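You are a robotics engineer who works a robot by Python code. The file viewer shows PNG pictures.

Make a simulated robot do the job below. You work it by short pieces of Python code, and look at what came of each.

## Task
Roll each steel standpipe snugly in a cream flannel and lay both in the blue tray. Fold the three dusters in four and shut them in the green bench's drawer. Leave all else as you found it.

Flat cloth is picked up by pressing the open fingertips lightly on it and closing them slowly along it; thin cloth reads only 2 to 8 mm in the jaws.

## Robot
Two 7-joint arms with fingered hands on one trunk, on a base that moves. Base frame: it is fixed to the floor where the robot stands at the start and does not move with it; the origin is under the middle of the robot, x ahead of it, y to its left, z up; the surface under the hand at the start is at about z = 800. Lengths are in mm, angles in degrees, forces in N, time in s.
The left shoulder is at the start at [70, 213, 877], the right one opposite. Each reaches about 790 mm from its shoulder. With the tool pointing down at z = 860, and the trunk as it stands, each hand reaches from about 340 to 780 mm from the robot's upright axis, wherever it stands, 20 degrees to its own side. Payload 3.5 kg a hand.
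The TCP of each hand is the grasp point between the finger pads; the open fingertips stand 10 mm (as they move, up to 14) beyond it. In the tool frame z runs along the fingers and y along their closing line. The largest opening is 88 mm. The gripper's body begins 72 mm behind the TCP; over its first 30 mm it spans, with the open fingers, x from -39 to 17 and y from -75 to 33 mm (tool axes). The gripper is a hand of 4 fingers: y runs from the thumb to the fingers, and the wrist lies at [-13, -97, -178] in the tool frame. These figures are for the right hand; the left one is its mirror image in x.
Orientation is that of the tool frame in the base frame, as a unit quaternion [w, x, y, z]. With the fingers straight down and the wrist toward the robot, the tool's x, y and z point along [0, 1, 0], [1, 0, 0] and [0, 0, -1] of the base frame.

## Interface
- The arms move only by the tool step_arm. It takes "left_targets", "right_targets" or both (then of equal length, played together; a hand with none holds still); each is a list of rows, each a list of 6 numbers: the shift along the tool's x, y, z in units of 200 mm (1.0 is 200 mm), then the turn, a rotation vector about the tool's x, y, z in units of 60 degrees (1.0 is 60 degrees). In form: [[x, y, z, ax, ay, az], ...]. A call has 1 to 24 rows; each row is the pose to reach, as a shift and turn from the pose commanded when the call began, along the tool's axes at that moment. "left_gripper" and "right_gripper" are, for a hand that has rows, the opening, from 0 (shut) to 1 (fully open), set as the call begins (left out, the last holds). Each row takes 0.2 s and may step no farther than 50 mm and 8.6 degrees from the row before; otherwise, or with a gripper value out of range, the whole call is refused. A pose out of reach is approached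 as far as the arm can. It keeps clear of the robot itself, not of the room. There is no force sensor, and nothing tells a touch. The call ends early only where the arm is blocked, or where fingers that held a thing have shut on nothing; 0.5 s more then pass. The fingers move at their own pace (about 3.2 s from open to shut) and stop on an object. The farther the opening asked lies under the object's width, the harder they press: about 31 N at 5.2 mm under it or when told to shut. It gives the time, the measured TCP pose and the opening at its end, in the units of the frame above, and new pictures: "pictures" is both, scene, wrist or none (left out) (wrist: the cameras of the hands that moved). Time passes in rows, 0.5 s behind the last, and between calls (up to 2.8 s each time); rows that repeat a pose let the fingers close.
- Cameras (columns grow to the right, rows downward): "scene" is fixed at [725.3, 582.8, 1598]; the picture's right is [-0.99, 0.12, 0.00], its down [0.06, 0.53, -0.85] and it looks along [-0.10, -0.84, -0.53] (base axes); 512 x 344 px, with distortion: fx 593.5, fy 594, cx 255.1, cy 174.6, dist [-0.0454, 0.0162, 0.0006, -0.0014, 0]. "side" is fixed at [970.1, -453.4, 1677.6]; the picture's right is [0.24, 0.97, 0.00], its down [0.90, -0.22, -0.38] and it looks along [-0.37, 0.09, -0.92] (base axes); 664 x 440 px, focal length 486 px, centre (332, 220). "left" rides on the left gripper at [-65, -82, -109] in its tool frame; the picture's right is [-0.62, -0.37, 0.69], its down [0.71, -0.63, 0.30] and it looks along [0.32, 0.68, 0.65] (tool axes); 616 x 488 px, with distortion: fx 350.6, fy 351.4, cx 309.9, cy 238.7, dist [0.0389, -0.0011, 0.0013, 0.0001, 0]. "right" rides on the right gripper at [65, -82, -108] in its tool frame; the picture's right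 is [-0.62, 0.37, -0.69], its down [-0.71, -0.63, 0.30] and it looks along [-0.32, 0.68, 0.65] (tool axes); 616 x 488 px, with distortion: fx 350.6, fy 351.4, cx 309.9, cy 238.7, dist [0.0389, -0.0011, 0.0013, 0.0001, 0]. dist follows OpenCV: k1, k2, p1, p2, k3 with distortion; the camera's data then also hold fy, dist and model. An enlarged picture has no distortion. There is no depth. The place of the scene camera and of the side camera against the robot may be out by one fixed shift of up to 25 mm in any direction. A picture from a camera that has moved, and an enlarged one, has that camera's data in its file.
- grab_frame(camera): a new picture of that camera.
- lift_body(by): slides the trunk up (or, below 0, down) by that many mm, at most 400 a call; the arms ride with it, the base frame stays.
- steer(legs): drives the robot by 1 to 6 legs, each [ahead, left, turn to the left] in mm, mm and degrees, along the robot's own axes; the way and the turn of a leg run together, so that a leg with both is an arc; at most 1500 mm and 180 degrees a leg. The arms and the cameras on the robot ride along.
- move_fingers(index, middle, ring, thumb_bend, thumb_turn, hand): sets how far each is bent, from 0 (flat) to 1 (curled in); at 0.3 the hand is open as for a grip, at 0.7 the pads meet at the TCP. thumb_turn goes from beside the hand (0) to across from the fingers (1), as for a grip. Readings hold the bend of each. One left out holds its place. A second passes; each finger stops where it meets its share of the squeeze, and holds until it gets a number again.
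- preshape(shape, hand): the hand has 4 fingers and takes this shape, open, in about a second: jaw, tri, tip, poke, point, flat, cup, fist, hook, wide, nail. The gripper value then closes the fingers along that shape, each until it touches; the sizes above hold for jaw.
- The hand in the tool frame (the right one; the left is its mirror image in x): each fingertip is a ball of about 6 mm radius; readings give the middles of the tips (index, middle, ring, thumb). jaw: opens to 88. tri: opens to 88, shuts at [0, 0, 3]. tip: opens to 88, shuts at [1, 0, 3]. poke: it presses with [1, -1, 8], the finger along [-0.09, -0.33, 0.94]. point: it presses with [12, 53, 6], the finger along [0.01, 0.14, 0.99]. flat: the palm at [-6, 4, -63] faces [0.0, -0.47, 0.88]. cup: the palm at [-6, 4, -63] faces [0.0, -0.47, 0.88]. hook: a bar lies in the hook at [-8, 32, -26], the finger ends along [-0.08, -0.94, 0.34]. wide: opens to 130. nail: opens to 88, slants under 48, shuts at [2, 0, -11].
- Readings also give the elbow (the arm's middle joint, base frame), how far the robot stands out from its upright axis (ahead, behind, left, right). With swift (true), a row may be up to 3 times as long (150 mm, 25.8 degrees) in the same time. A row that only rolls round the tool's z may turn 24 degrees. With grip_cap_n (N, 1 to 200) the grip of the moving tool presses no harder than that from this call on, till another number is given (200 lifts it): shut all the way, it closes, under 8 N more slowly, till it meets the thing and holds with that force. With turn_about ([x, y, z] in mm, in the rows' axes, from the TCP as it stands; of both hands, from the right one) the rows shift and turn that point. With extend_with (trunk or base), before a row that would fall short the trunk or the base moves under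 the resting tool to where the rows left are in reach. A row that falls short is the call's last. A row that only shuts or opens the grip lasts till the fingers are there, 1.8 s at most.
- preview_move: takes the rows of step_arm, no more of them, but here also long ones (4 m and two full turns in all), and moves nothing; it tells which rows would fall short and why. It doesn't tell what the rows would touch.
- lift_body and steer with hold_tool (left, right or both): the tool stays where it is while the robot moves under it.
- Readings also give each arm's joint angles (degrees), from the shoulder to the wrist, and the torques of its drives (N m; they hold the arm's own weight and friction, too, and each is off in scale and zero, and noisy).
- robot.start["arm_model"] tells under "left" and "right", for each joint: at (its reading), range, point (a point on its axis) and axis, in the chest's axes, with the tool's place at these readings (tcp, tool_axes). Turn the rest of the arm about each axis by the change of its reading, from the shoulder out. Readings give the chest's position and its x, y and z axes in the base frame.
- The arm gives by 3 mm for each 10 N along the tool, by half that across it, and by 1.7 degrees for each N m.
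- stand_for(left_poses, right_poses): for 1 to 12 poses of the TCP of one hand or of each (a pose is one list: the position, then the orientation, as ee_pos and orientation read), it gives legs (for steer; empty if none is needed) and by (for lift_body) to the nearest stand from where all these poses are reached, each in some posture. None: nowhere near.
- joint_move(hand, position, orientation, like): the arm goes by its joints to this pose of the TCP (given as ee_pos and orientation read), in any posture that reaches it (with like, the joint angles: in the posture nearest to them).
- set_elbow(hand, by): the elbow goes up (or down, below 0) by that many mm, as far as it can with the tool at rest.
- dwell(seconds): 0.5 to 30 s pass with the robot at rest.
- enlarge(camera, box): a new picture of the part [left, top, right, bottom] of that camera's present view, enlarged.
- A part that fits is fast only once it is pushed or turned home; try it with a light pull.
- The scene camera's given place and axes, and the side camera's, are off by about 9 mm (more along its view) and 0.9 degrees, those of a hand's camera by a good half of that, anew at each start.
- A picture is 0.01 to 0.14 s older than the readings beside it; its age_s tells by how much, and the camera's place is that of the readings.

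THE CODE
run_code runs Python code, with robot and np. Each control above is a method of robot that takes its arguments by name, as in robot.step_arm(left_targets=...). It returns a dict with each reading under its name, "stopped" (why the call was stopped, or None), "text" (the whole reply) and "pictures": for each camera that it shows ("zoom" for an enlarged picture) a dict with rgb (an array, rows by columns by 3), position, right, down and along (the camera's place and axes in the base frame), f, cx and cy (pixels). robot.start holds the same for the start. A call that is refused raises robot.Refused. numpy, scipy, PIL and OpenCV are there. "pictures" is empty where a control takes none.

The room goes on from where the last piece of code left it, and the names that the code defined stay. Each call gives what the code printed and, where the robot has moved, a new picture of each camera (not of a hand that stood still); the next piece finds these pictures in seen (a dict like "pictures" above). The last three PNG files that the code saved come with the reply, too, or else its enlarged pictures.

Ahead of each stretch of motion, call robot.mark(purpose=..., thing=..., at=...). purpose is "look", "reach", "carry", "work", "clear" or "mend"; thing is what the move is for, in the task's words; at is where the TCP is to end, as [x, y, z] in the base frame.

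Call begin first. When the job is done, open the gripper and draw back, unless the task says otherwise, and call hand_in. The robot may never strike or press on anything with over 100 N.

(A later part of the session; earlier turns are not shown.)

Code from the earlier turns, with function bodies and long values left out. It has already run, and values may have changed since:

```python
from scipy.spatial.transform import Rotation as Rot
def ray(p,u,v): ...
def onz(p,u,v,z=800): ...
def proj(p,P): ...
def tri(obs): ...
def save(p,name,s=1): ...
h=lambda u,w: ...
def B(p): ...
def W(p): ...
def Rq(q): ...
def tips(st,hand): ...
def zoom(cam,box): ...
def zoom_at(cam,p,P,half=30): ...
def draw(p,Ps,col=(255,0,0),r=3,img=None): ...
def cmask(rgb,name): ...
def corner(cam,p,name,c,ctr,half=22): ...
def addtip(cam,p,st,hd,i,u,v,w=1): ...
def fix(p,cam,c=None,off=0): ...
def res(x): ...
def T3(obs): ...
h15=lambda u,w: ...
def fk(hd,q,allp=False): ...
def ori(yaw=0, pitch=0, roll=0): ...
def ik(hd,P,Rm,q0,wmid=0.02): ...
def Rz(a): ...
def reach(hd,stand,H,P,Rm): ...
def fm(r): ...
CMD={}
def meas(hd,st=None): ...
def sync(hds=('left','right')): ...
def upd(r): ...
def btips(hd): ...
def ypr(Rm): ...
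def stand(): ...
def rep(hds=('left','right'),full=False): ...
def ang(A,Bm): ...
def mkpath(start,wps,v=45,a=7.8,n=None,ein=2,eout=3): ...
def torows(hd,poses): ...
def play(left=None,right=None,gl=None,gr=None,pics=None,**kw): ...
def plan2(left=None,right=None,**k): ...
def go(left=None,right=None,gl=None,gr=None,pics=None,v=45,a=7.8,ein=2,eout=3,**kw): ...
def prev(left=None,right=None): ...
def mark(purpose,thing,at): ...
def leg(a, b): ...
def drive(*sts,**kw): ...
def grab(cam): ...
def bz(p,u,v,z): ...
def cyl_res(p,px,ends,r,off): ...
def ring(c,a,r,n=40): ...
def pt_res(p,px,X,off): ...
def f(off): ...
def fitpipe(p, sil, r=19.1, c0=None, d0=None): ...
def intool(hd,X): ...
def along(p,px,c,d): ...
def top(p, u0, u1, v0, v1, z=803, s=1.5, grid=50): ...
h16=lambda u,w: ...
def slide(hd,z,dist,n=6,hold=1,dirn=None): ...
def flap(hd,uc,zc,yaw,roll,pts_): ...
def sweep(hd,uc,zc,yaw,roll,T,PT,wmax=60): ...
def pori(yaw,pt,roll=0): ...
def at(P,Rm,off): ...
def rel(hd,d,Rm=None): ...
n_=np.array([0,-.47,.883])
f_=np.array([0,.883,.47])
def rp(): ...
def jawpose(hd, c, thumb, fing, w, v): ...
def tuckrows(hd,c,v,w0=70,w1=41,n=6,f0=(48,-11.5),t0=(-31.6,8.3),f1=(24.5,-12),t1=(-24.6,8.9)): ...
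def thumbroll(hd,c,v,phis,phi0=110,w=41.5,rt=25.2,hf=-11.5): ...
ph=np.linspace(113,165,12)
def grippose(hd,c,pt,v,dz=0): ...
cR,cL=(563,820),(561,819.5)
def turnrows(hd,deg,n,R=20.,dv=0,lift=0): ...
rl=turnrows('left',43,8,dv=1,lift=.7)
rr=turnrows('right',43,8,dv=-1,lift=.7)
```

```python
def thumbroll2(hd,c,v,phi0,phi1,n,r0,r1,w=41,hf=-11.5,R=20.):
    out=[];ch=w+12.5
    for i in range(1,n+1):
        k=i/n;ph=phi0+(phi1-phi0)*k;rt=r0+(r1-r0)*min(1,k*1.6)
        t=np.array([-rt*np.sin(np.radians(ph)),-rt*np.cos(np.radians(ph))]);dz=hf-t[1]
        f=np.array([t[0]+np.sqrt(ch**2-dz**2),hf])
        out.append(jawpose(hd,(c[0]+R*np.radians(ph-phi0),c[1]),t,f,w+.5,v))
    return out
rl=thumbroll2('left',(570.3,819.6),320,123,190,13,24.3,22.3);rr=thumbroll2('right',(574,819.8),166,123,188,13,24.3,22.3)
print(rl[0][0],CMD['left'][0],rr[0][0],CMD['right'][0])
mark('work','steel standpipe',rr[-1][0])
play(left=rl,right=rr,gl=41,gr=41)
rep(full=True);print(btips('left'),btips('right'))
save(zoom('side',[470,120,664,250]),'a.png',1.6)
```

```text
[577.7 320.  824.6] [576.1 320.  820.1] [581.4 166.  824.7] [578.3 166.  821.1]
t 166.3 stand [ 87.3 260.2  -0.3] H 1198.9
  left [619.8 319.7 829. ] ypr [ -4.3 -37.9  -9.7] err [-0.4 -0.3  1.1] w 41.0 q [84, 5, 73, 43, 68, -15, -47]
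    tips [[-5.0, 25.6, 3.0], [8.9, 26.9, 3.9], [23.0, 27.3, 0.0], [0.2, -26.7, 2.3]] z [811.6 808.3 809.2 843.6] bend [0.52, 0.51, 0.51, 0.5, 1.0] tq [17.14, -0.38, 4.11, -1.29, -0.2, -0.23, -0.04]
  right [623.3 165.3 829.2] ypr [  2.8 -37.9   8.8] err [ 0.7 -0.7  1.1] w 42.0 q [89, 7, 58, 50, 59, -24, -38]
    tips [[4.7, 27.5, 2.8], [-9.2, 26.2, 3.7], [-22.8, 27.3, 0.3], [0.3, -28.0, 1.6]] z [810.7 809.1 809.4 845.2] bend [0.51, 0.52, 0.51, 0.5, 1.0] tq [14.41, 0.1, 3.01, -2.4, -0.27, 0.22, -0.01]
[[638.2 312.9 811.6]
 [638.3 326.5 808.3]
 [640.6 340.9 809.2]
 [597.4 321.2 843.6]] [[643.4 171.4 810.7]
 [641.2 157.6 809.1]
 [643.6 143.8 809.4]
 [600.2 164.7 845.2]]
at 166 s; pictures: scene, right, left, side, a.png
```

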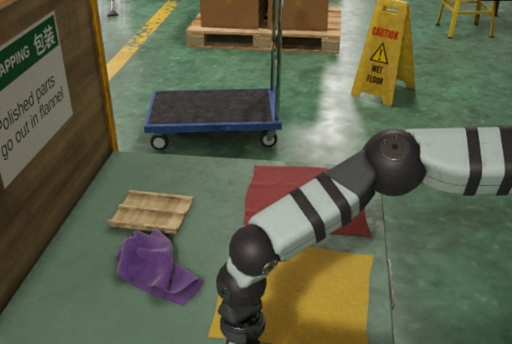

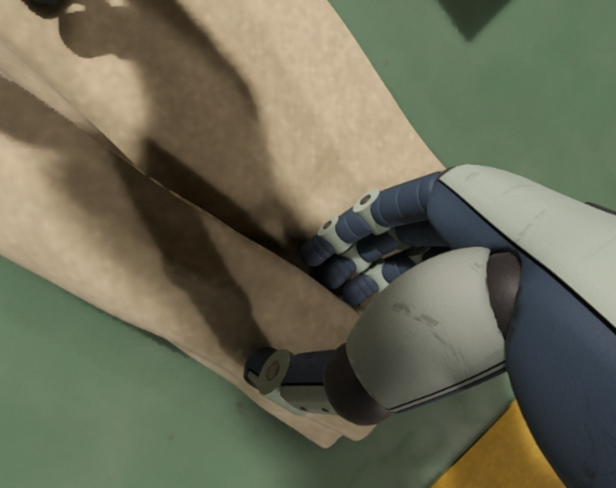

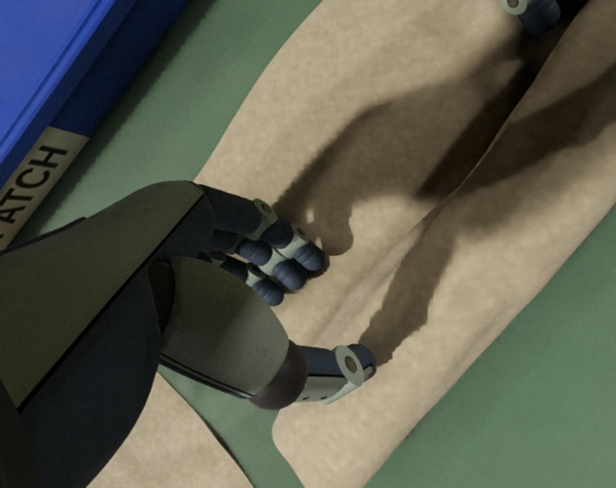

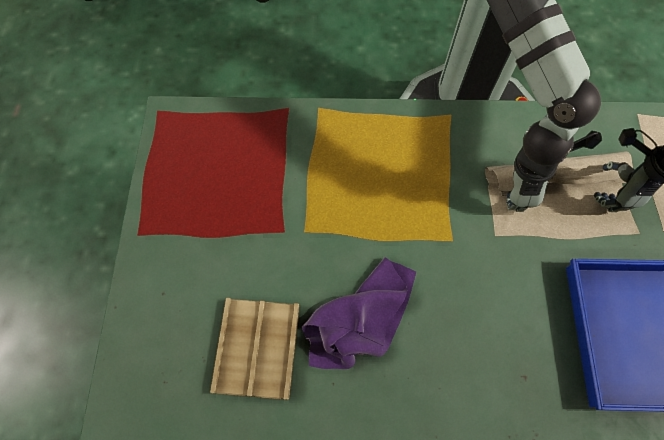

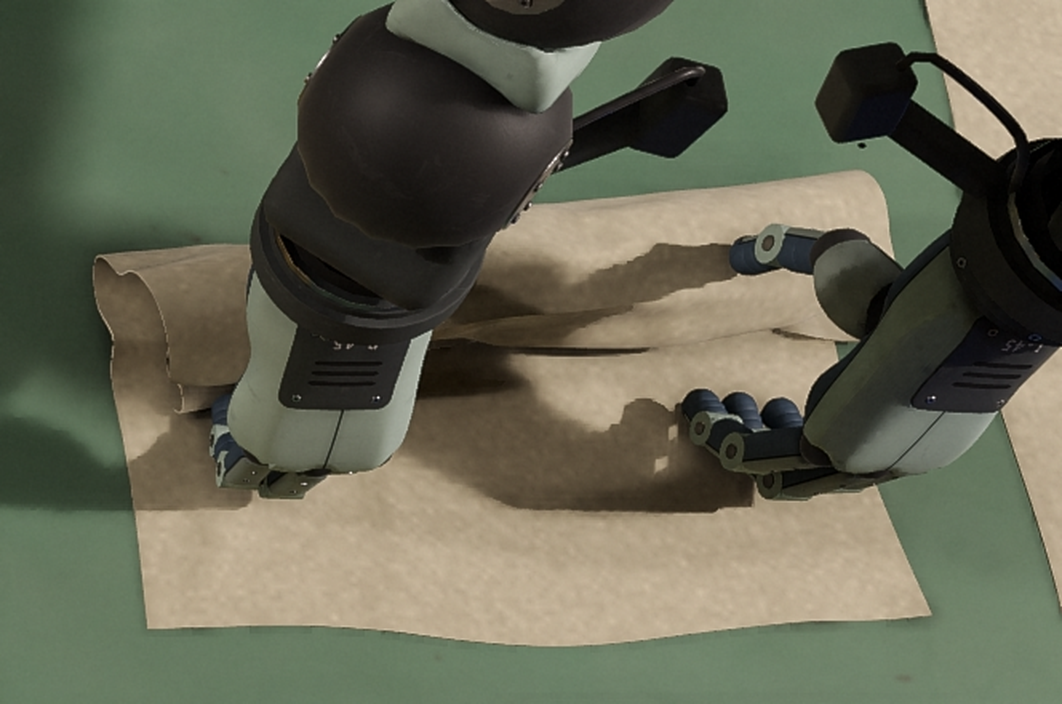

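```python
zz=fix(zoom('side',[470,120,664,265]),'side');save(np.hstack([top(zz,520,760,80,410,823,s=2,grid=20),top(zz,520,760,80,410,804,s=2,grid=20)]),'a.png')
pR=grab('right');pL=grab('left')
save(np.hstack([top(p,520,760,80,410,820,s=2,grid=20) for p in(pL,pR)]),'b.png')
save(zoom('side',[478,150,548,210]),'c.png',1.4)
```

```text
at 166 s; pictures: a.png, b.png, c.png
```

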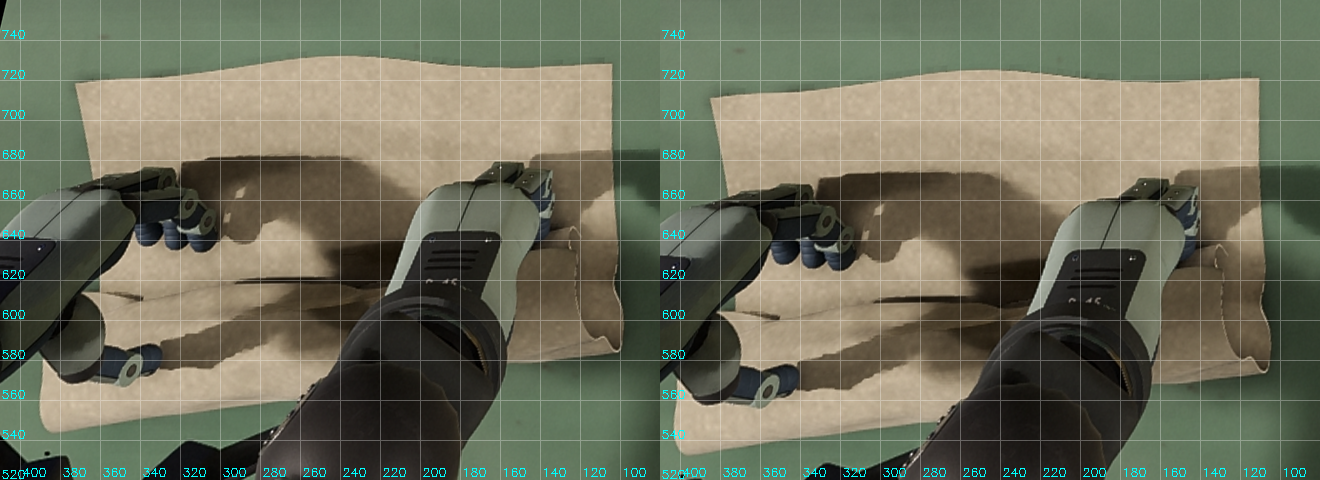

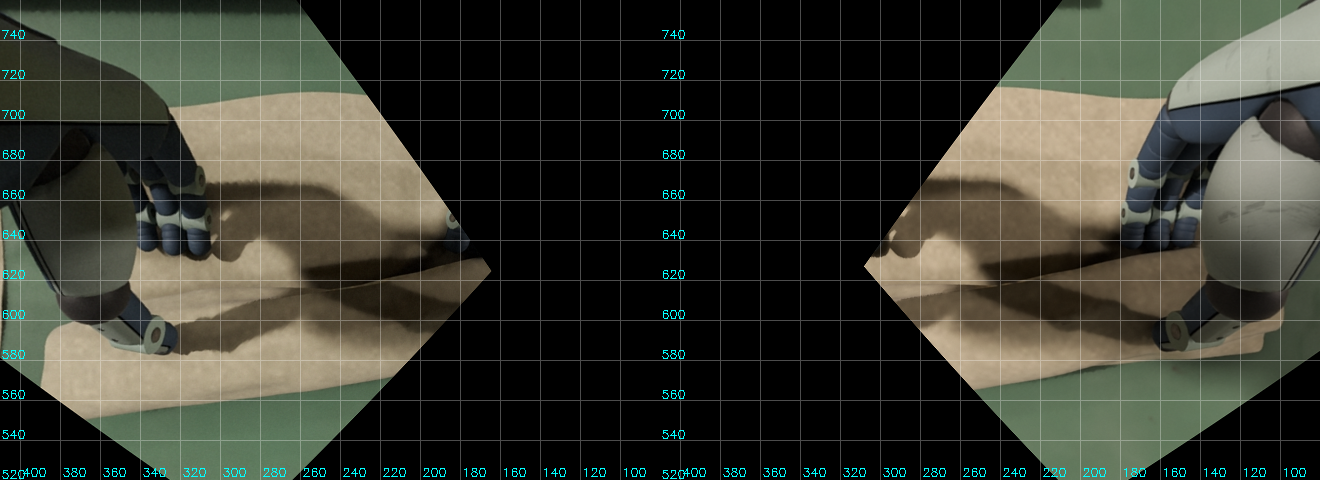

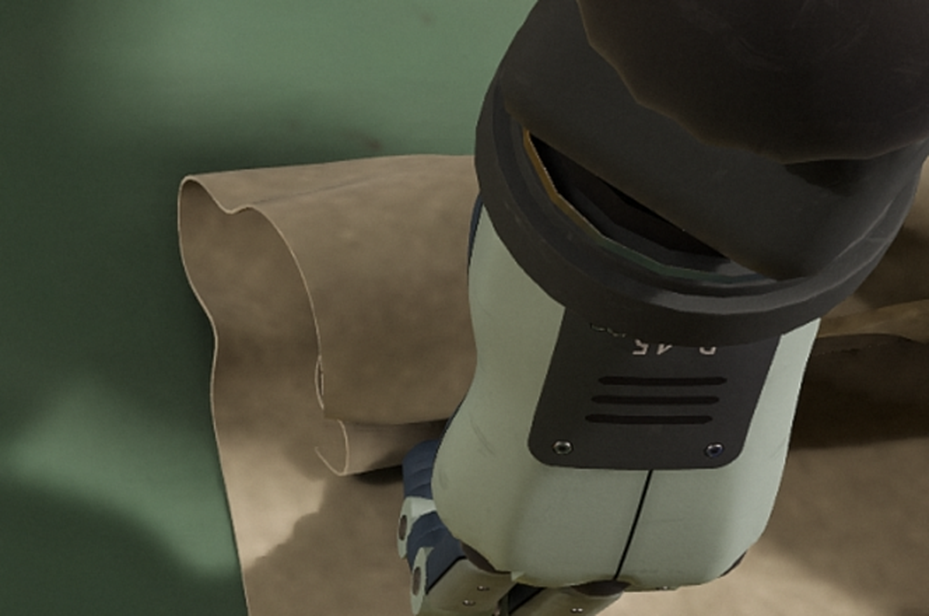

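```python
def flatR(hd,yaw=16,pitch=33,rho=12):
    sg=1 if hd=='right' else -1
    return ori(sg*yaw,pitch,0)@Rot.from_rotvec(f_/np.linalg.norm(f_)*np.radians(rho*sg)).as_matrix()
def ringpt(hd,f):
    sg=1 if hd=='right' else -1
    T=np.array([-27*sg,82.1,-20.1]);M=np.array([-21*sg,14.8,-70.3]);return T+(63-f)/83*(M-T)
def flatpose(hd,f,upipe,vt,topz,press):
    Rm=flatR(hd);P=np.array([upipe,0,topz+6.3-press])-Rm@ringpt(hd,f);P[1]=vt;return P,Rm
vR,vL=192,294
for hd,vt,f0,f1,u0 in(('right',vR,0,60,606),('left',vL,10,58,577)):
    a=flatpose(hd,f0,u0,vt,839,0);b=flatpose(hd,f1,u0-(f1-f0),vt,839,0);sg=1 if hd=='right' else -1
    print(hd,a[0],b[0],'ring',a[0]+a[1]@ringpt(hd,f0),b[0]+b[1]@ringpt(hd,f1),'thumb',a[0]+a[1]@[34.3*sg,46.7,-40],'cam',a[0]+a[1]@[65*sg,-82,-108],'wrist',b[0]+b[1]@[-13*sg,-97,-178])
aL=flatpose('left',10,577,vL,839,-10);aR=flatpose('right',0,606,vR,839,-10)
prev(left=[([600,315,870],ori(-8,5,0)),aL,flatpose('left',58,529,vL,839,3)],right=[([610,172,870],ori(8,5,0)),aR,flatpose('right',60,546,vR,839,3)])
```

```text
right [601.1 192.  785.7] [482.2 192.  790.3] ring [606.  156.3 845.3] [546.  170.8 845.3] thumb [611.4 217.5 850.5] cam [463.2 206.3 843.8] wrist [321.1 108.5 881.6]
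left [562.3 294.  786.5] [467.2 294.  790.2] ring [577.  327.3 845.3] [529.  315.7 845.3] thumb [572.6 268.5 851.3] cam [424.4 279.7 844.6] wrist [306.1 377.5 881.5]
every row is in reach
left fingertips at the last pose, as now bent (base frame): [[545.0, 150.0, 801.0], [554.0, 161.0, 798.0], [559.0, 175.0, 798.0], [506.0, 173.0, 772.0]]
right fingertips at the last pose, as now bent (base frame): [[540.0, 65.0, 801.0], [539.0, 51.0, 798.0], [539.0, 37.0, 798.0], [493.0, 64.0, 771.0]]
at 166 s; pictures: scene, side
```

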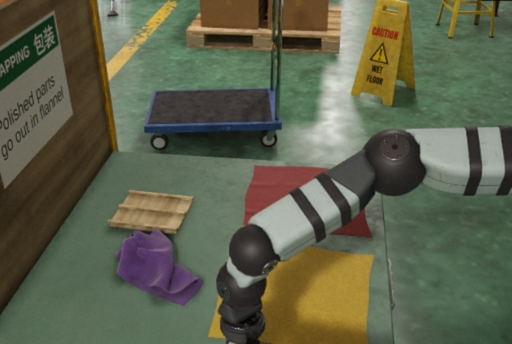

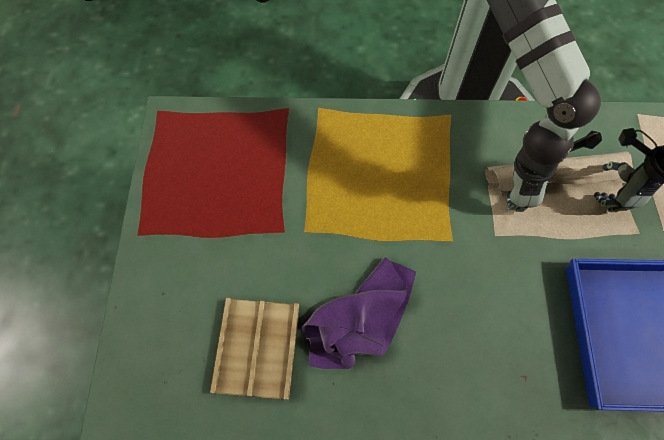

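```python
mark('mend','cream flannel',flatpose('right',0,606,vR,839,2)[0])
go(left=[rel('left',[2,0,14]),([612,315,868],ori(-10,0,0))],right=[rel('right',[2,0,14]),([622,172,868],ori(10,0,0))],v=20,a=7.5,ein=1,eout=1)
upd(robot.preshape(shape='flat',hand='left'));upd(robot.preshape(shape='flat',hand='right'))
aL=flatpose('left',10,577,vL,839,-7);aR=flatpose('right',0,606,vR,839,-7)
go(left=[(aL[0]+[8,5,28],ori(-15,26,0)),aL],right=[(aR[0]+[5,-5,28],ori(15,26,0)),aR],v=16,a=6,ein=1,eout=2)
rp()
go(left=[flatpose('left',10,577,vL,839,1)],right=[flatpose('right',0,606,vR,839,1)],v=3,ein=0,eout=0)
rp()
save(zoom('side',[470,100,664,240]),'a.png',1.6)
```

```text
t 173.5 stand [ 87.3 260.2  -0.3] H 1199.1
  left [562.5 294.5 794.7] ypr [ -9.1  31.9 -14.5] err [0.2 0.5 1.2] w 80.6 q [84, -12, -8, 99, -68, 80, -52]
    tips [[-10.2, 81.4, -21.1], [8.8, 88.7, -16.4], [28.1, 81.6, -20.5], [-33.5, 46.5, -39.2]] z [857.3 853.2 848.7 858.6] bend [0.01, 0.0, 0.0, 0.32, 0.01] tq [12.73, -0.96, -0.14, 0.09, -1.05, 0.37, 0.09]
  right [601.4 190.8 793.6] ypr [ 9.2 32.  14.4] err [ 0.3 -1.2  0.9] w 80.6 q [81, 11, 13, 94, -61, 59, -69]
    tips [[9.9, 80.8, -21.0], [-9.6, 89.2, -16.4], [-27.0, 82.6, -20.5], [36.0, 47.2, -39.1]] z [855.8 852.4 848.6 858.3] bend [0.01, 0.0, 0.0, 0.32, 0.0] tq [12.05, 0.77, 2.22, -0.09, -1.12, 0.16, 0.07]
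left n [-56.9 -56.2 -56.5 -56.5]
right n [-56.5 -56.4 -56.9 -56.7]
t 174.6 stand [ 87.2 260.2  -0.3] H 1199.3
  left [561.3 294.4 787. ] ypr [ -9.3  32.  -14.5] err [-1.   0.4  1.5] w 80.6 q [83, -12, -7, 98, -67, 79, -51]
    tips [[-10.2, 81.4, -21.1], [8.8, 88.7, -16.4], [28.1, 81.6, -20.5], [-33.5, 46.5, -39.2]] z [849.6 845.5 841.1 850.9] bend [0.01, 0.0, 0.0, 0.32, 0.01] tq [12.65, 0.16, 0.46, -0.23, -0.85, 0.24, 0.04]
  right [601.2 190.3 787.7] ypr [ 9.1 32.2 14.3] err [ 0.1 -1.7  3. ] w 80.6 q [80, 10, 13, 92, -61, 58, -68]
    tips [[9.9, 80.8, -21.0], [-9.6, 89.2, -16.4], [-27.0, 82.6, -20.5], [32.9, 47.9, -39.4]] z [850.1 846.7 842.9 852.4] bend [0.01, 0.0, 0.0, 0.7, 0.0] tq [9.86, 0.63, 1.28, 0.59, -0.14, 0.01, 0.0]
left n [-56.9 -56.2 -56.5 -56.5]
right n [-56.5 -56.4 -56.9 -57.3]
at 175 s; pictures: scene, right, left, side, a.png
```

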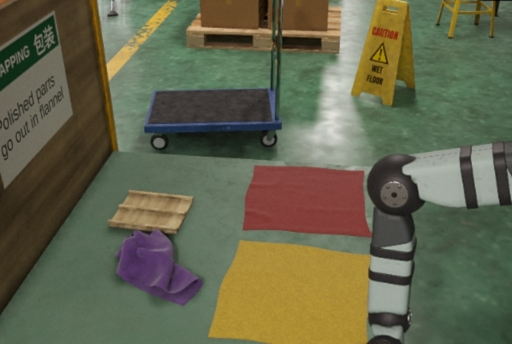

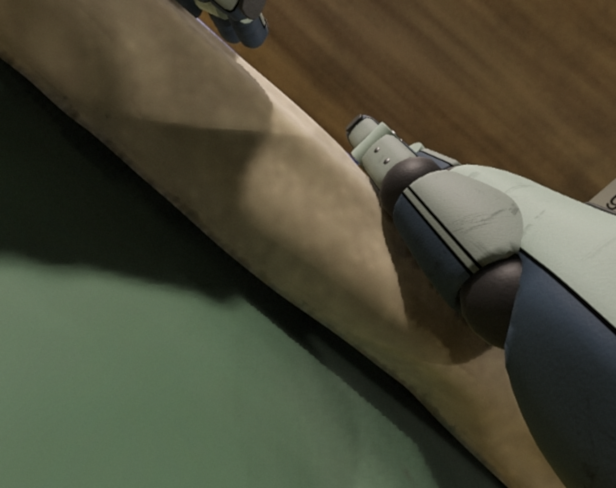

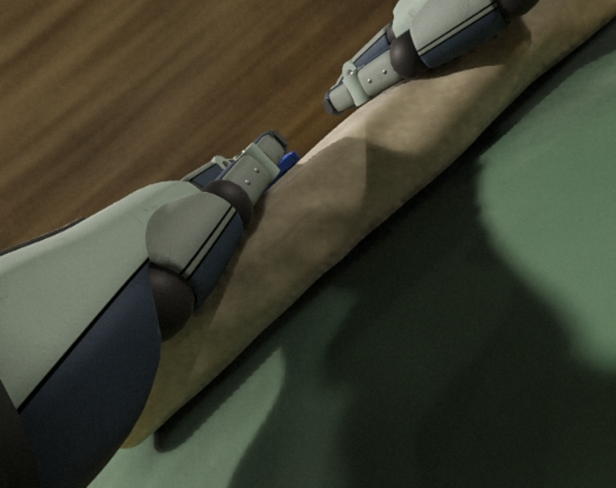

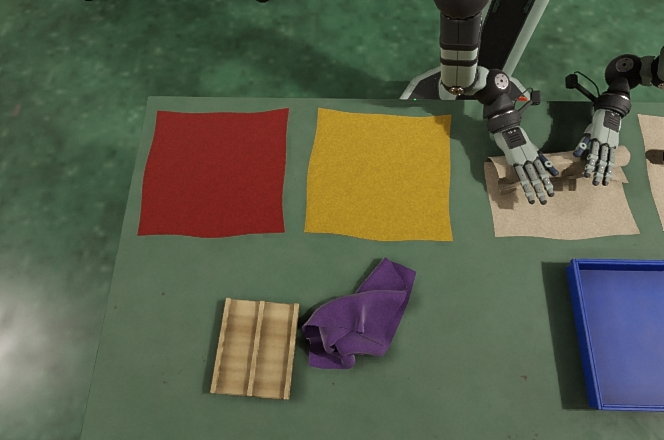

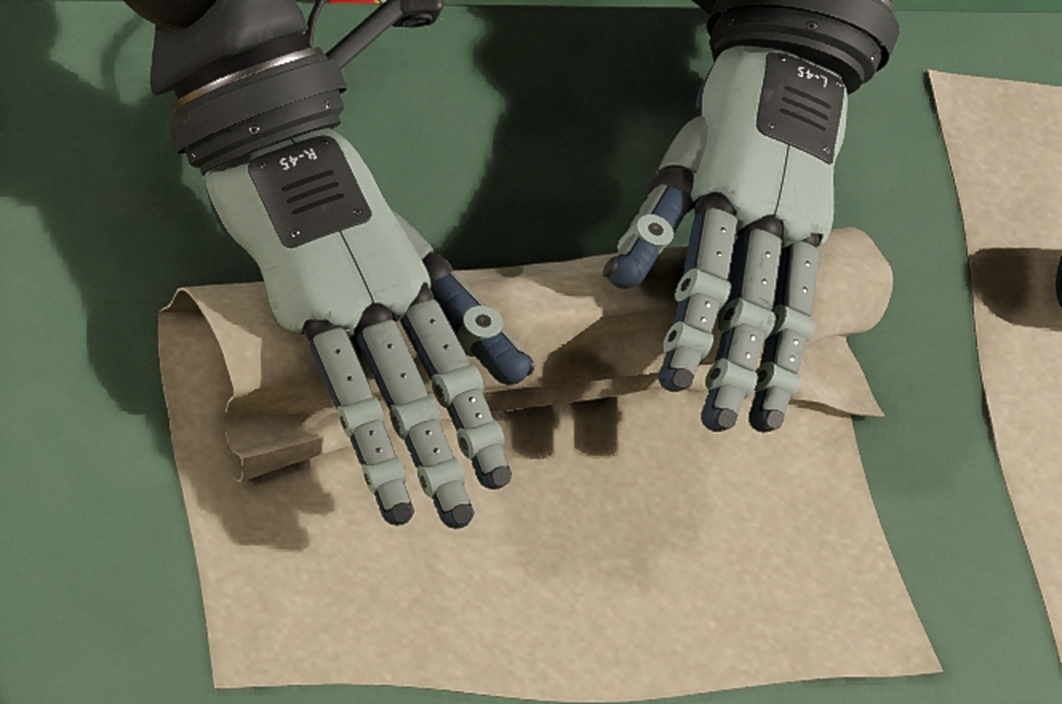

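```python
zz=fix(zoom('side',[470,120,664,265]),'side');save(np.hstack([top(zz,520,760,80,410,823,s=2,grid=20),top(zz,520,760,80,410,804,s=2,grid=20)]),'a.png')
```

```text
at 175 s; pictures: a.png
```

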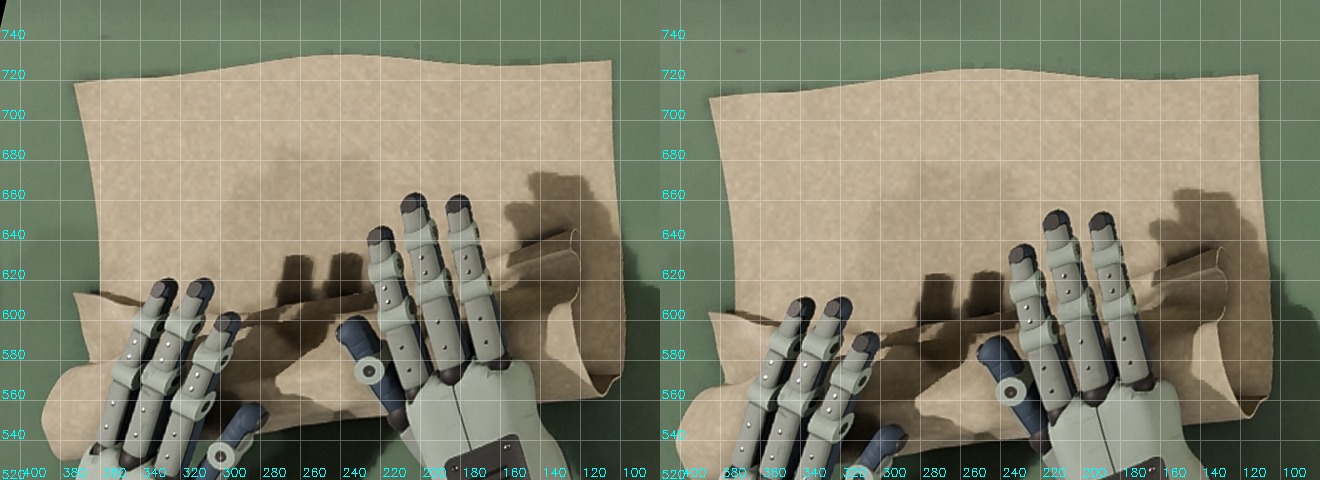

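```python
go(left=[flatpose('left',-7,560,vL,839,2.2)],v=3,ein=0,eout=0)
rep(('left',),True);print(CMD['left'][0],CMD['right'][0],flatpose('right',-25,581,vR,839,-1)[0])
mark('mend','cream flannel',flatpose('right',19,537,vR,839,3.5)[0])
go(left=[flatpose('left',29,524,vL,839,4.2)],right=[flatpose('right',19,537,vR,839,3.8)],v=9,ein=1,eout=2)
rp()
save(zoom('side',[470,90,664,230]),'a.png',1.6)
```

```text
t 175.3 stand [ 87.3 260.2  -0.3] H 1199.2
  left [561.2 295.1 784.2] ypr [ -9.1  31.9 -14.5] err [-0.8  1.1  1.3] w 80.6 q [82, -11, -7, 97, -67, 79, -51]
    tips [[-10.2, 81.4, -21.1], [8.8, 88.7, -16.4], [28.1, 81.6, -20.5], [-33.5, 46.5, -39.2]] z [846.8 842.7 838.2 848.1] bend [0.01, 0.0, 0.0, 0.32, 0.01] tq [12.74, -0.39, 0.15, -0.03, -0.99, 0.39, 0.06]
[562.  294.  782.9] [601.1 192.  784.7] [600.7 192.  784.7]
t 181.2 stand [ 87.3 260.2  -0.3] H 1199.6
  left [490.4 293.6 785.4] ypr [ -9.2  32.  -14.3] err [-0.3 -0.4  1.7] w 80.6 q [36, 34, 65, 108, -70, 35, -134]
    tips [[-10.2, 81.4, -21.1], [8.8, 88.7, -16.4], [28.1, 81.6, -20.5], [-33.5, 46.5, -39.2]] z [848.1 844.1 839.7 849.3] bend [0.01, 0.0, 0.0, 0.32, 0.01] tq [7.23, 1.54, 3.49, 4.14, -0.79, -0.75, 0.06]
  right [514.4 191.  786.4] ypr [ 9.1 32.6 14. ] err [ 0.9 -1.   3.1] w 80.6 q [60, 24, 32, 103, -84, 47, -116]
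    tips [[9.9, 80.8, -21.0], [-9.6, 89.2, -16.4], [-27.3, 81.0, -19.2], [35.1, 47.7, -40.8]] z [849.1 845.9 840.2 852.6] bend [0.01, 0.0, 0.01, 0.7, 0.0] tq [6.58, 0.92, 1.55, 1.99, -0.11, 0.32, 0.21]
left n [-56.9 -56.2 -56.5 -56.5]
right n [-56.5 -56.4 -55.  -58.4]
at 181 s; pictures: scene, right, left, side, a.png
```

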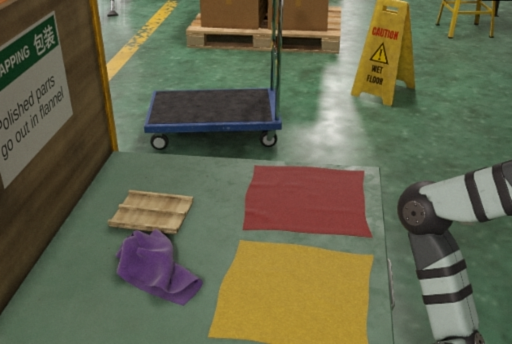

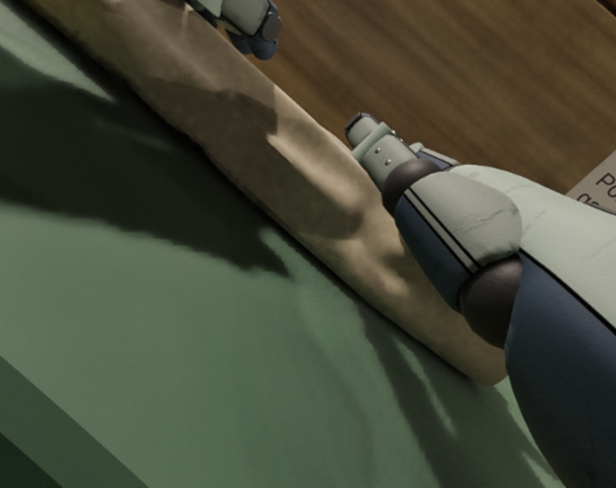

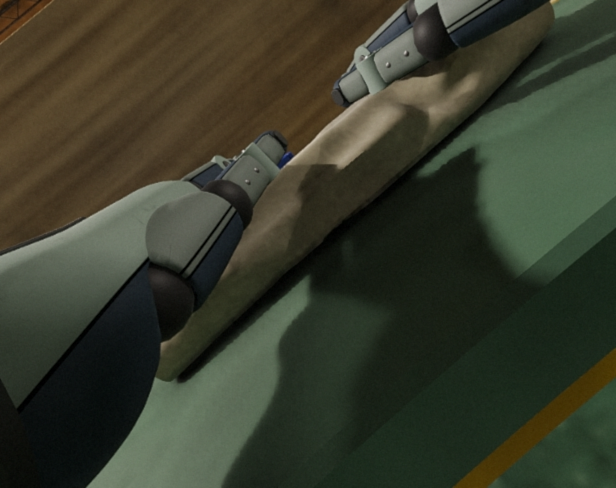

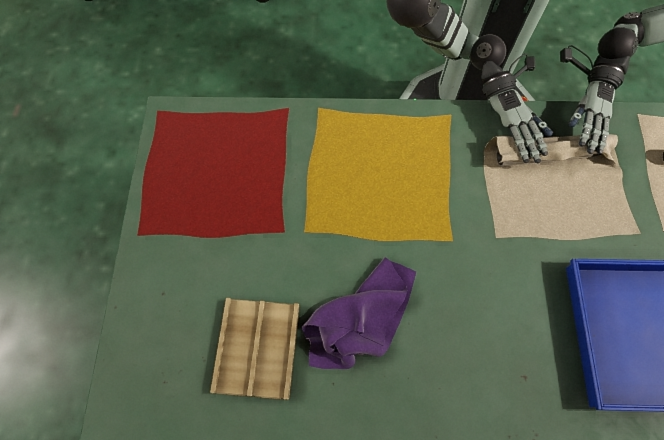

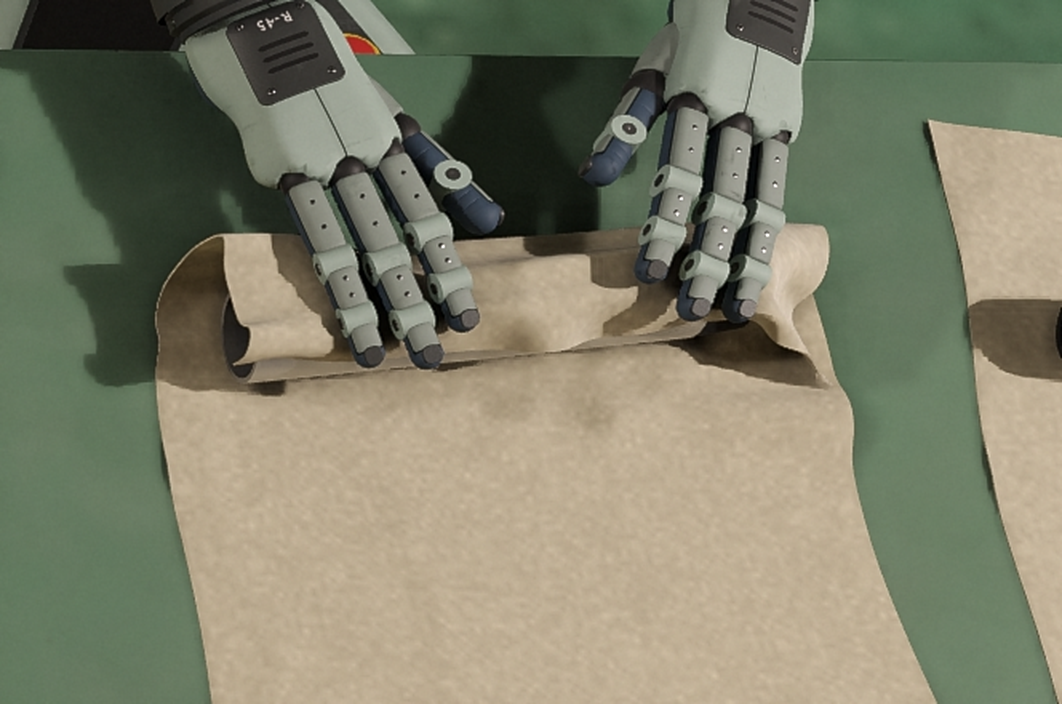

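```python
save(zoom('side',[478,125,558,185]),'a.png',1.5);save(zoom('side',[555,120,635,180]),'b.png',1.5)
zz=fix(zoom('side',[470,110,664,265]),'side');save(np.hstack([top(zz,480,640,80,410,823,s=2,grid=20),top(zz,480,640,80,410,804,s=2,grid=20)]),'c.png')
```

```text
at 181 s; pictures: a.png, b.png, c.png
```

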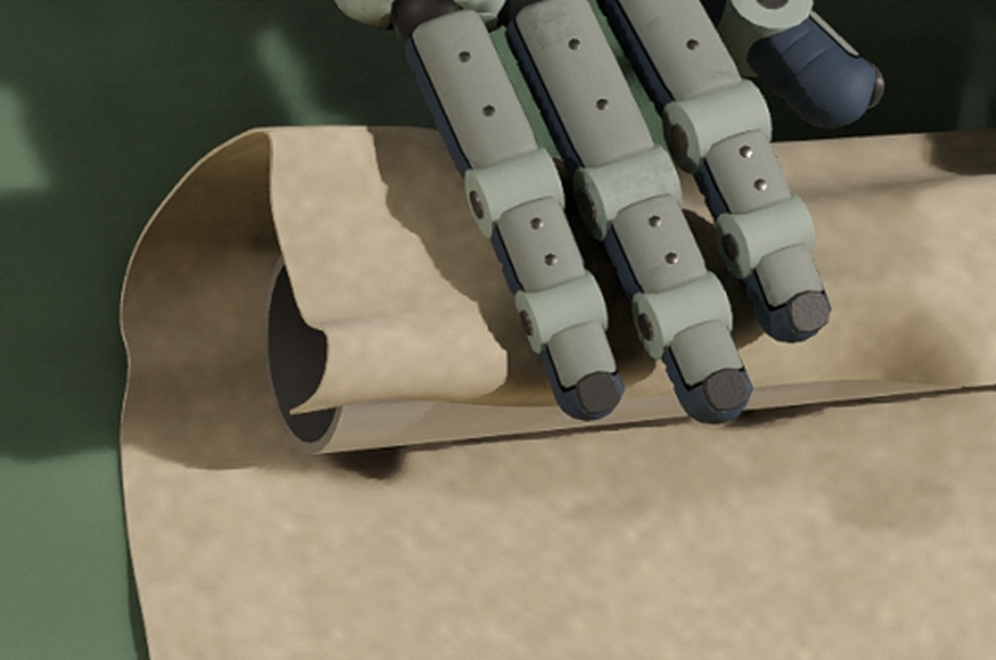

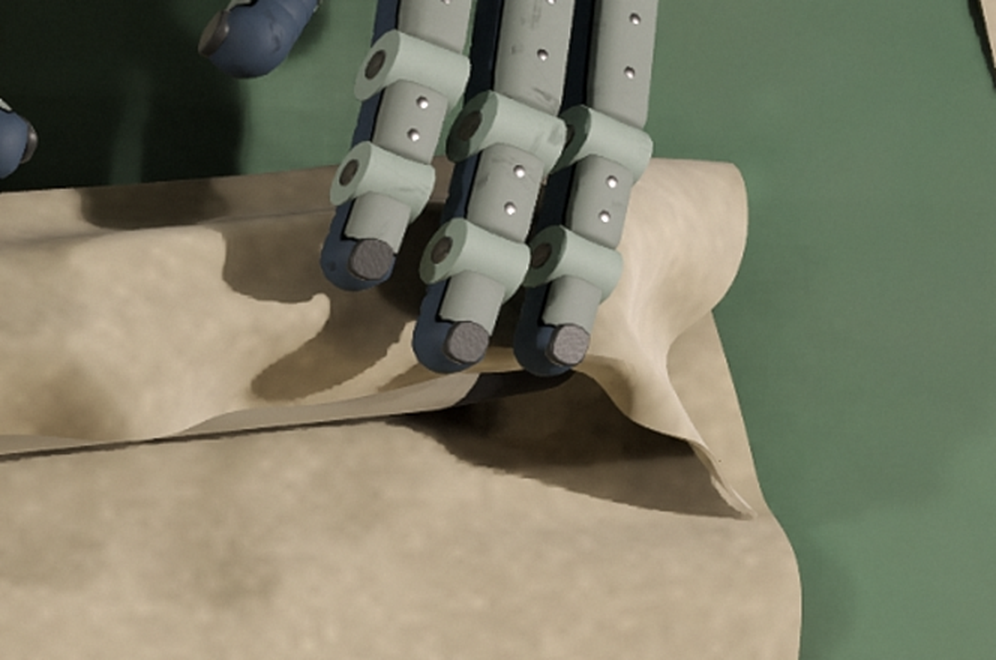

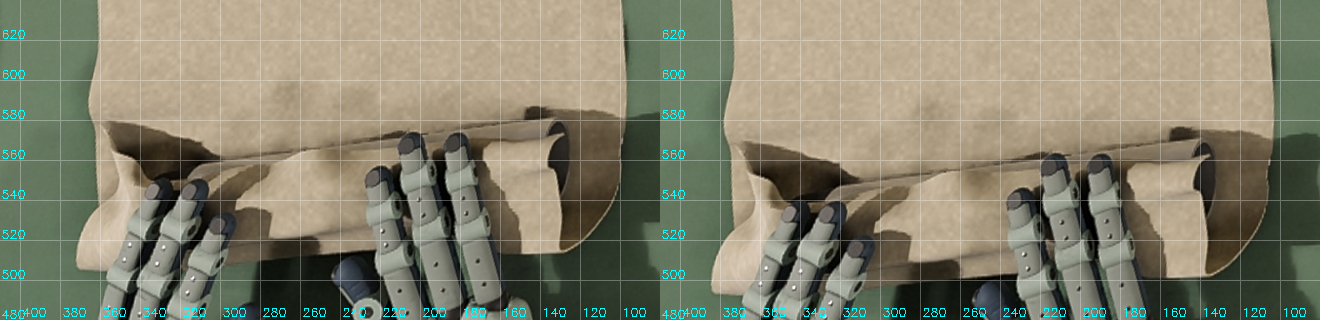

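```python
go(left=[rel('left',[0,0,-3.5])],v=3,ein=0,eout=0)
rp()
mark('mend','cream flannel',CMD['right'][0]+[22,-13,0])
go(right=[rel('right',[22,-13,-0.3])],v=5,ein=1,eout=1)
rp()
save(zoom('side',[470,100,664,220]),'a.png',1.6)
```

```text
t 182.0 stand [ 87.3 260.2  -0.3] H 1199.6
  left [490.2 294.1 782.4] ypr [ -9.1  32.1 -14.2] err [-0.4  0.1  2.2] w 80.6 q [36, 34, 65, 107, -70, 35, -134]
    tips [[-10.2, 81.4, -21.1], [8.8, 88.7, -16.4], [26.9, 83.2, -20.9], [-33.5, 46.5, -39.2]] z [845.1 841.2 838.2 846.3] bend [0.01, 0.0, 0.0, 0.32, 0.01] tq [5.75, 1.31, 2.94, 3.69, -0.72, -0.42, 0.04]
  right [514.1 191.3 786. ] ypr [ 9.1 32.6 14. ] err [ 0.6 -0.7  2.7] w 80.6 q [60, 24, 32, 103, -84, 47, -115]
    tips [[9.9, 80.8, -21.0], [-9.6, 89.2, -16.4], [-27.5, 80.7, -19.9], [35.1, 47.7, -40.8]] z [848.7 845.5 840.2 852.2] bend [0.01, 0.0, 0.01, 0.7, 0.0] tq [7.24, 1.37, 1.55, 2.13, -0.24, 0.22, 0.19]
left n [-56.9 -56.2 -57.6 -56.5]
right n [-56.5 -56.4 -55.5 -58.4]
t 183.9 stand [ 87.3 260.2  -0.3] H 1198.8
  left [490.4 294.4 781.5] ypr [ -9.3  32.  -14.2] err [-0.3  0.4  1.3] w 80.6 q [36, 34, 65, 107, -70, 35, -133]
    tips [[-10.2, 81.4, -21.1], [8.8, 88.7, -16.4], [28.3, 78.6, -20.1], [-33.5, 46.5, -39.2]] z [844.1 840.1 833.8 845.3] bend [0.01, 0.0, 0.03, 0.32, 0.01] tq [7.06, 2.3, 3.22, 4.45, -0.77, -0.65, 0.11]
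  right [536.3 178.6 787.1] ypr [ 9.4 32.7 13.7] err [ 0.8 -0.4  4.1] w 80.6 q [60, 30, 38, 102, -73, 43, -111]
    tips [[9.9, 80.8, -21.0], [-9.6, 89.2, -16.4], [-26.7, 79.9, -17.7], [35.1, 47.7, -40.8]] z [849.9 846.8 839.5 853.2] bend [0.01, 0.0, 0.0, 0.7, 0.0] tq [5.53, 2.69, 0.78, 1.7, 0.45, 0.67, 0.29]
left n [-56.9 -56.2 -54.7 -56.5]
right n [-56.5 -56.4 -53.2 -58.4]
at 184 s; pictures: scene, right, left, side, a.png
```

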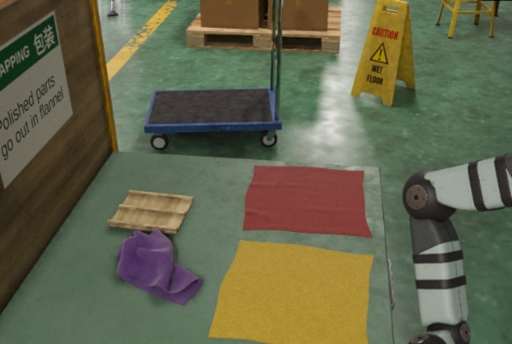

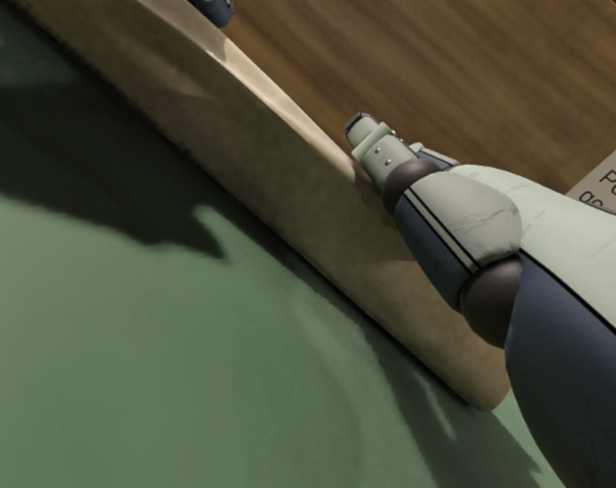

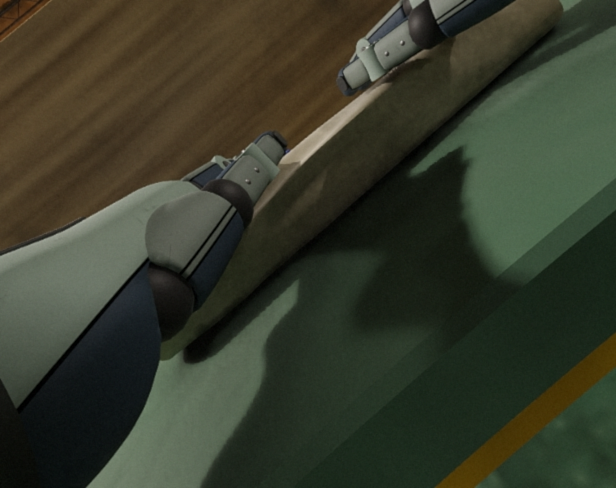

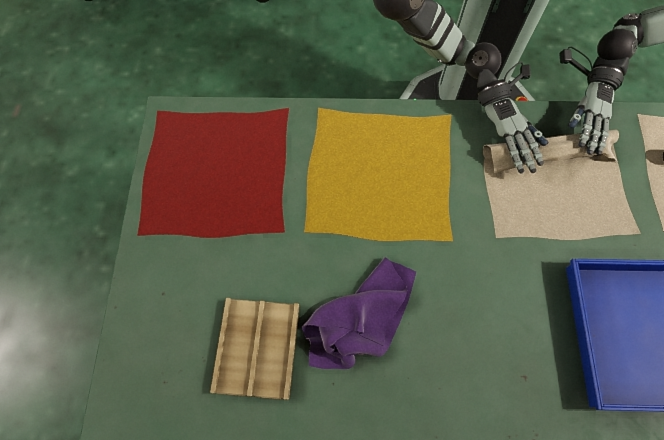

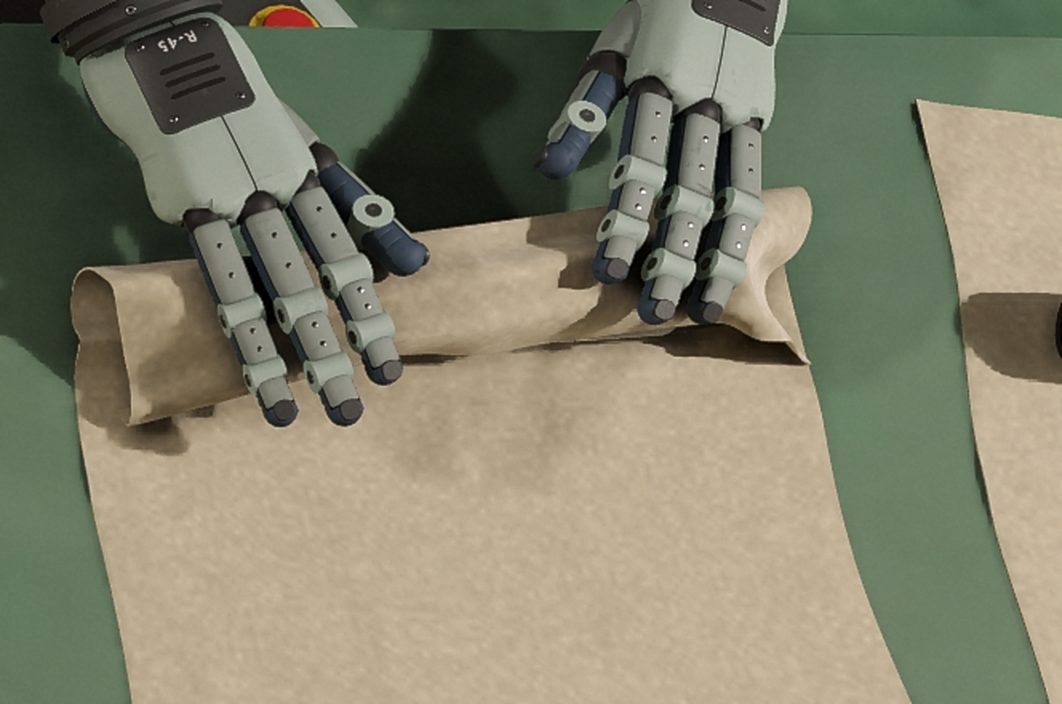

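```python
rep(['left','right'],True)
```

```text
t 183.9 stand [ 87.3 260.2  -0.3] H 1198.8
  left [490.4 294.4 781.5] ypr [ -9.3  32.  -14.2] err [-0.3  0.4  1.3] w 80.6 q [36, 34, 65, 107, -70, 35, -133]
    tips [[-10.2, 81.4, -21.1], [8.8, 88.7, -16.4], [28.3, 78.6, -20.1], [-33.5, 46.5, -39.2]] z [844.1 840.1 833.8 845.3] bend [0.01, 0.0, 0.03, 0.32, 0.01] tq [7.06, 2.3, 3.22, 4.45, -0.77, -0.65, 0.11]
  right [536.3 178.6 787.1] ypr [ 9.4 32.7 13.7] err [ 0.8 -0.4  4.1] w 80.6 q [60, 30, 38, 102, -73, 43, -111]
    tips [[9.9, 80.8, -21.0], [-9.6, 89.2, -16.4], [-26.7, 79.9, -17.7], [35.1, 47.7, -40.8]] z [849.9 846.8 839.5 853.2] bend [0.01, 0.0, 0.0, 0.7, 0.0] tq [5.53, 2.69, 0.78, 1.7, 0.45, 0.67, 0.29]
at 184 s; pictures: none, as the robot has not moved
```

```python
z=zoom('side',[470,100,664,240]);save(z,'a.png')
l=grab('left');r=grab('right');save(np.hstack([l['rgb'],r['rgb']]),'b.png')
s=grab('scene');save(s,'c.png',2)
```

```text
at 184 s; pictures: a.png, b.png, c.png
```

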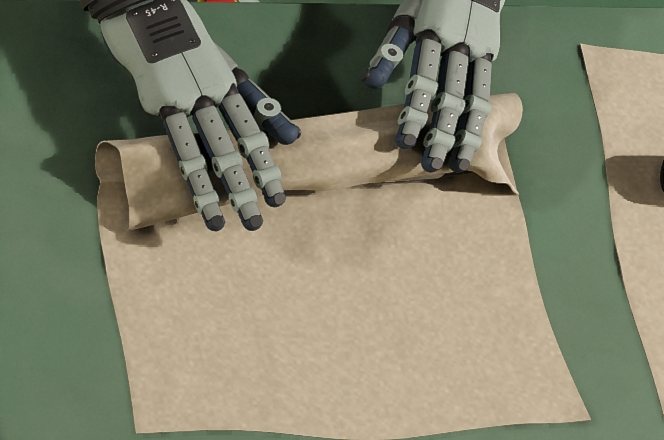

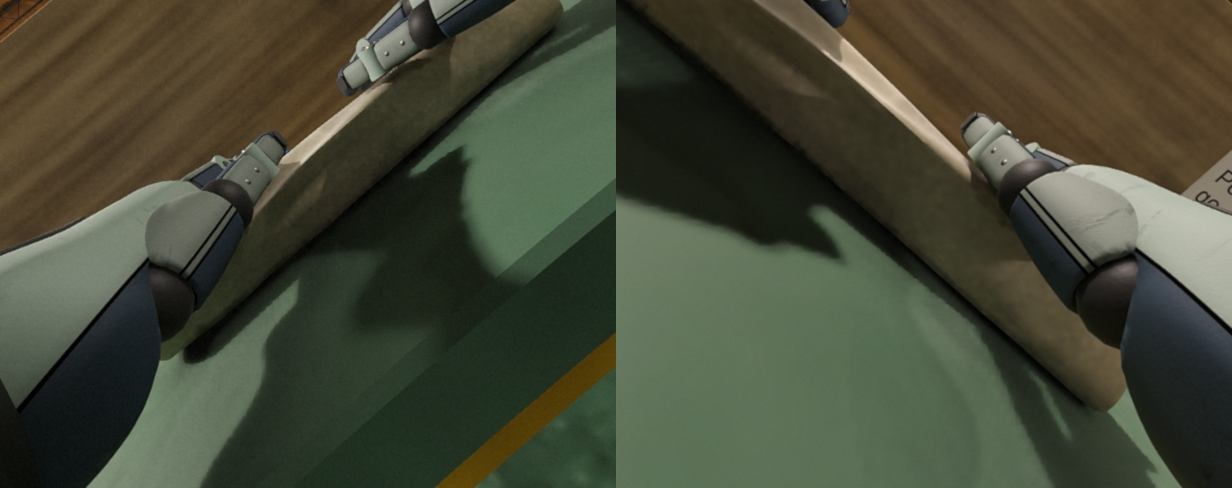

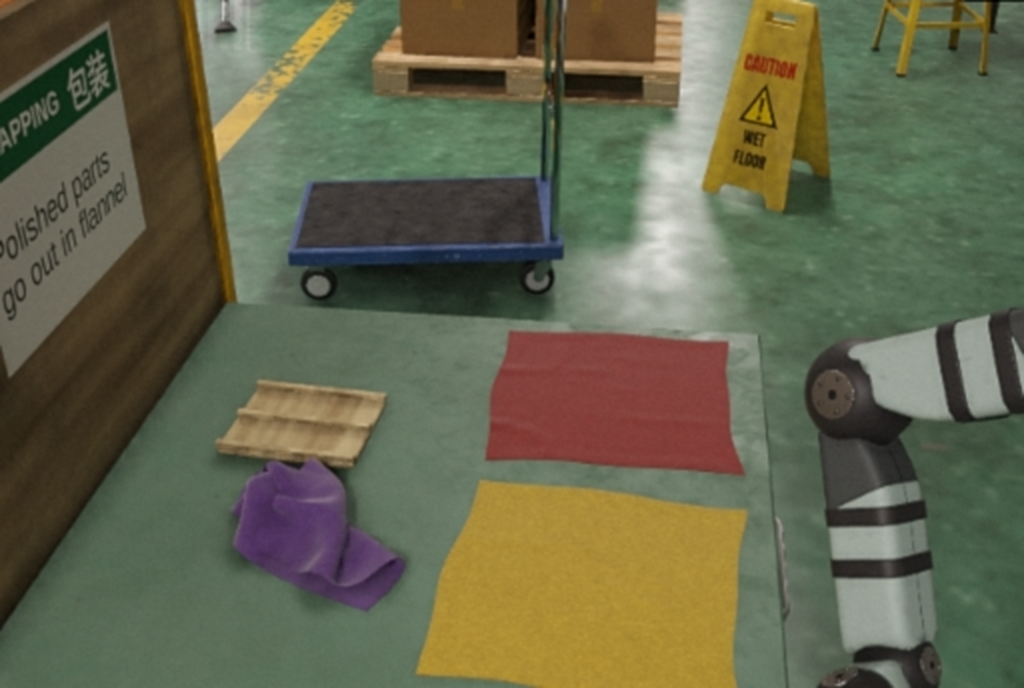

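```python
z=fix(zoom('side',[470,100,664,240]),'side')
save(top(z,440,760,80,420,z=823,s=2.6,grid=25),'a.png')
print(n_,f_)
for hd in('left','right'): print(hd,btips(hd))
z2=zoom('side',[560,120,650,180]);save(z2,'b.png',1.4)
z3=zoom('side',[490,130,580,190]);save(z3,'c.png',1.4)
```

```text
[ 0.  -0.5  0.9] [0.  0.9 0.5]
left [[545.7 280.6 844.1]
 [559.4 295.8 840.1]
 [554.8 316.6 833.8]
 [501.4 269.4 845.3]]
right [[590.4 192.3 849.9]
 [605.2 176.6 846.8]
 [601.7 158.9 839.5]
 [546.3 205.  853.2]]
at 184 s; pictures: a.png, b.png, c.png
```

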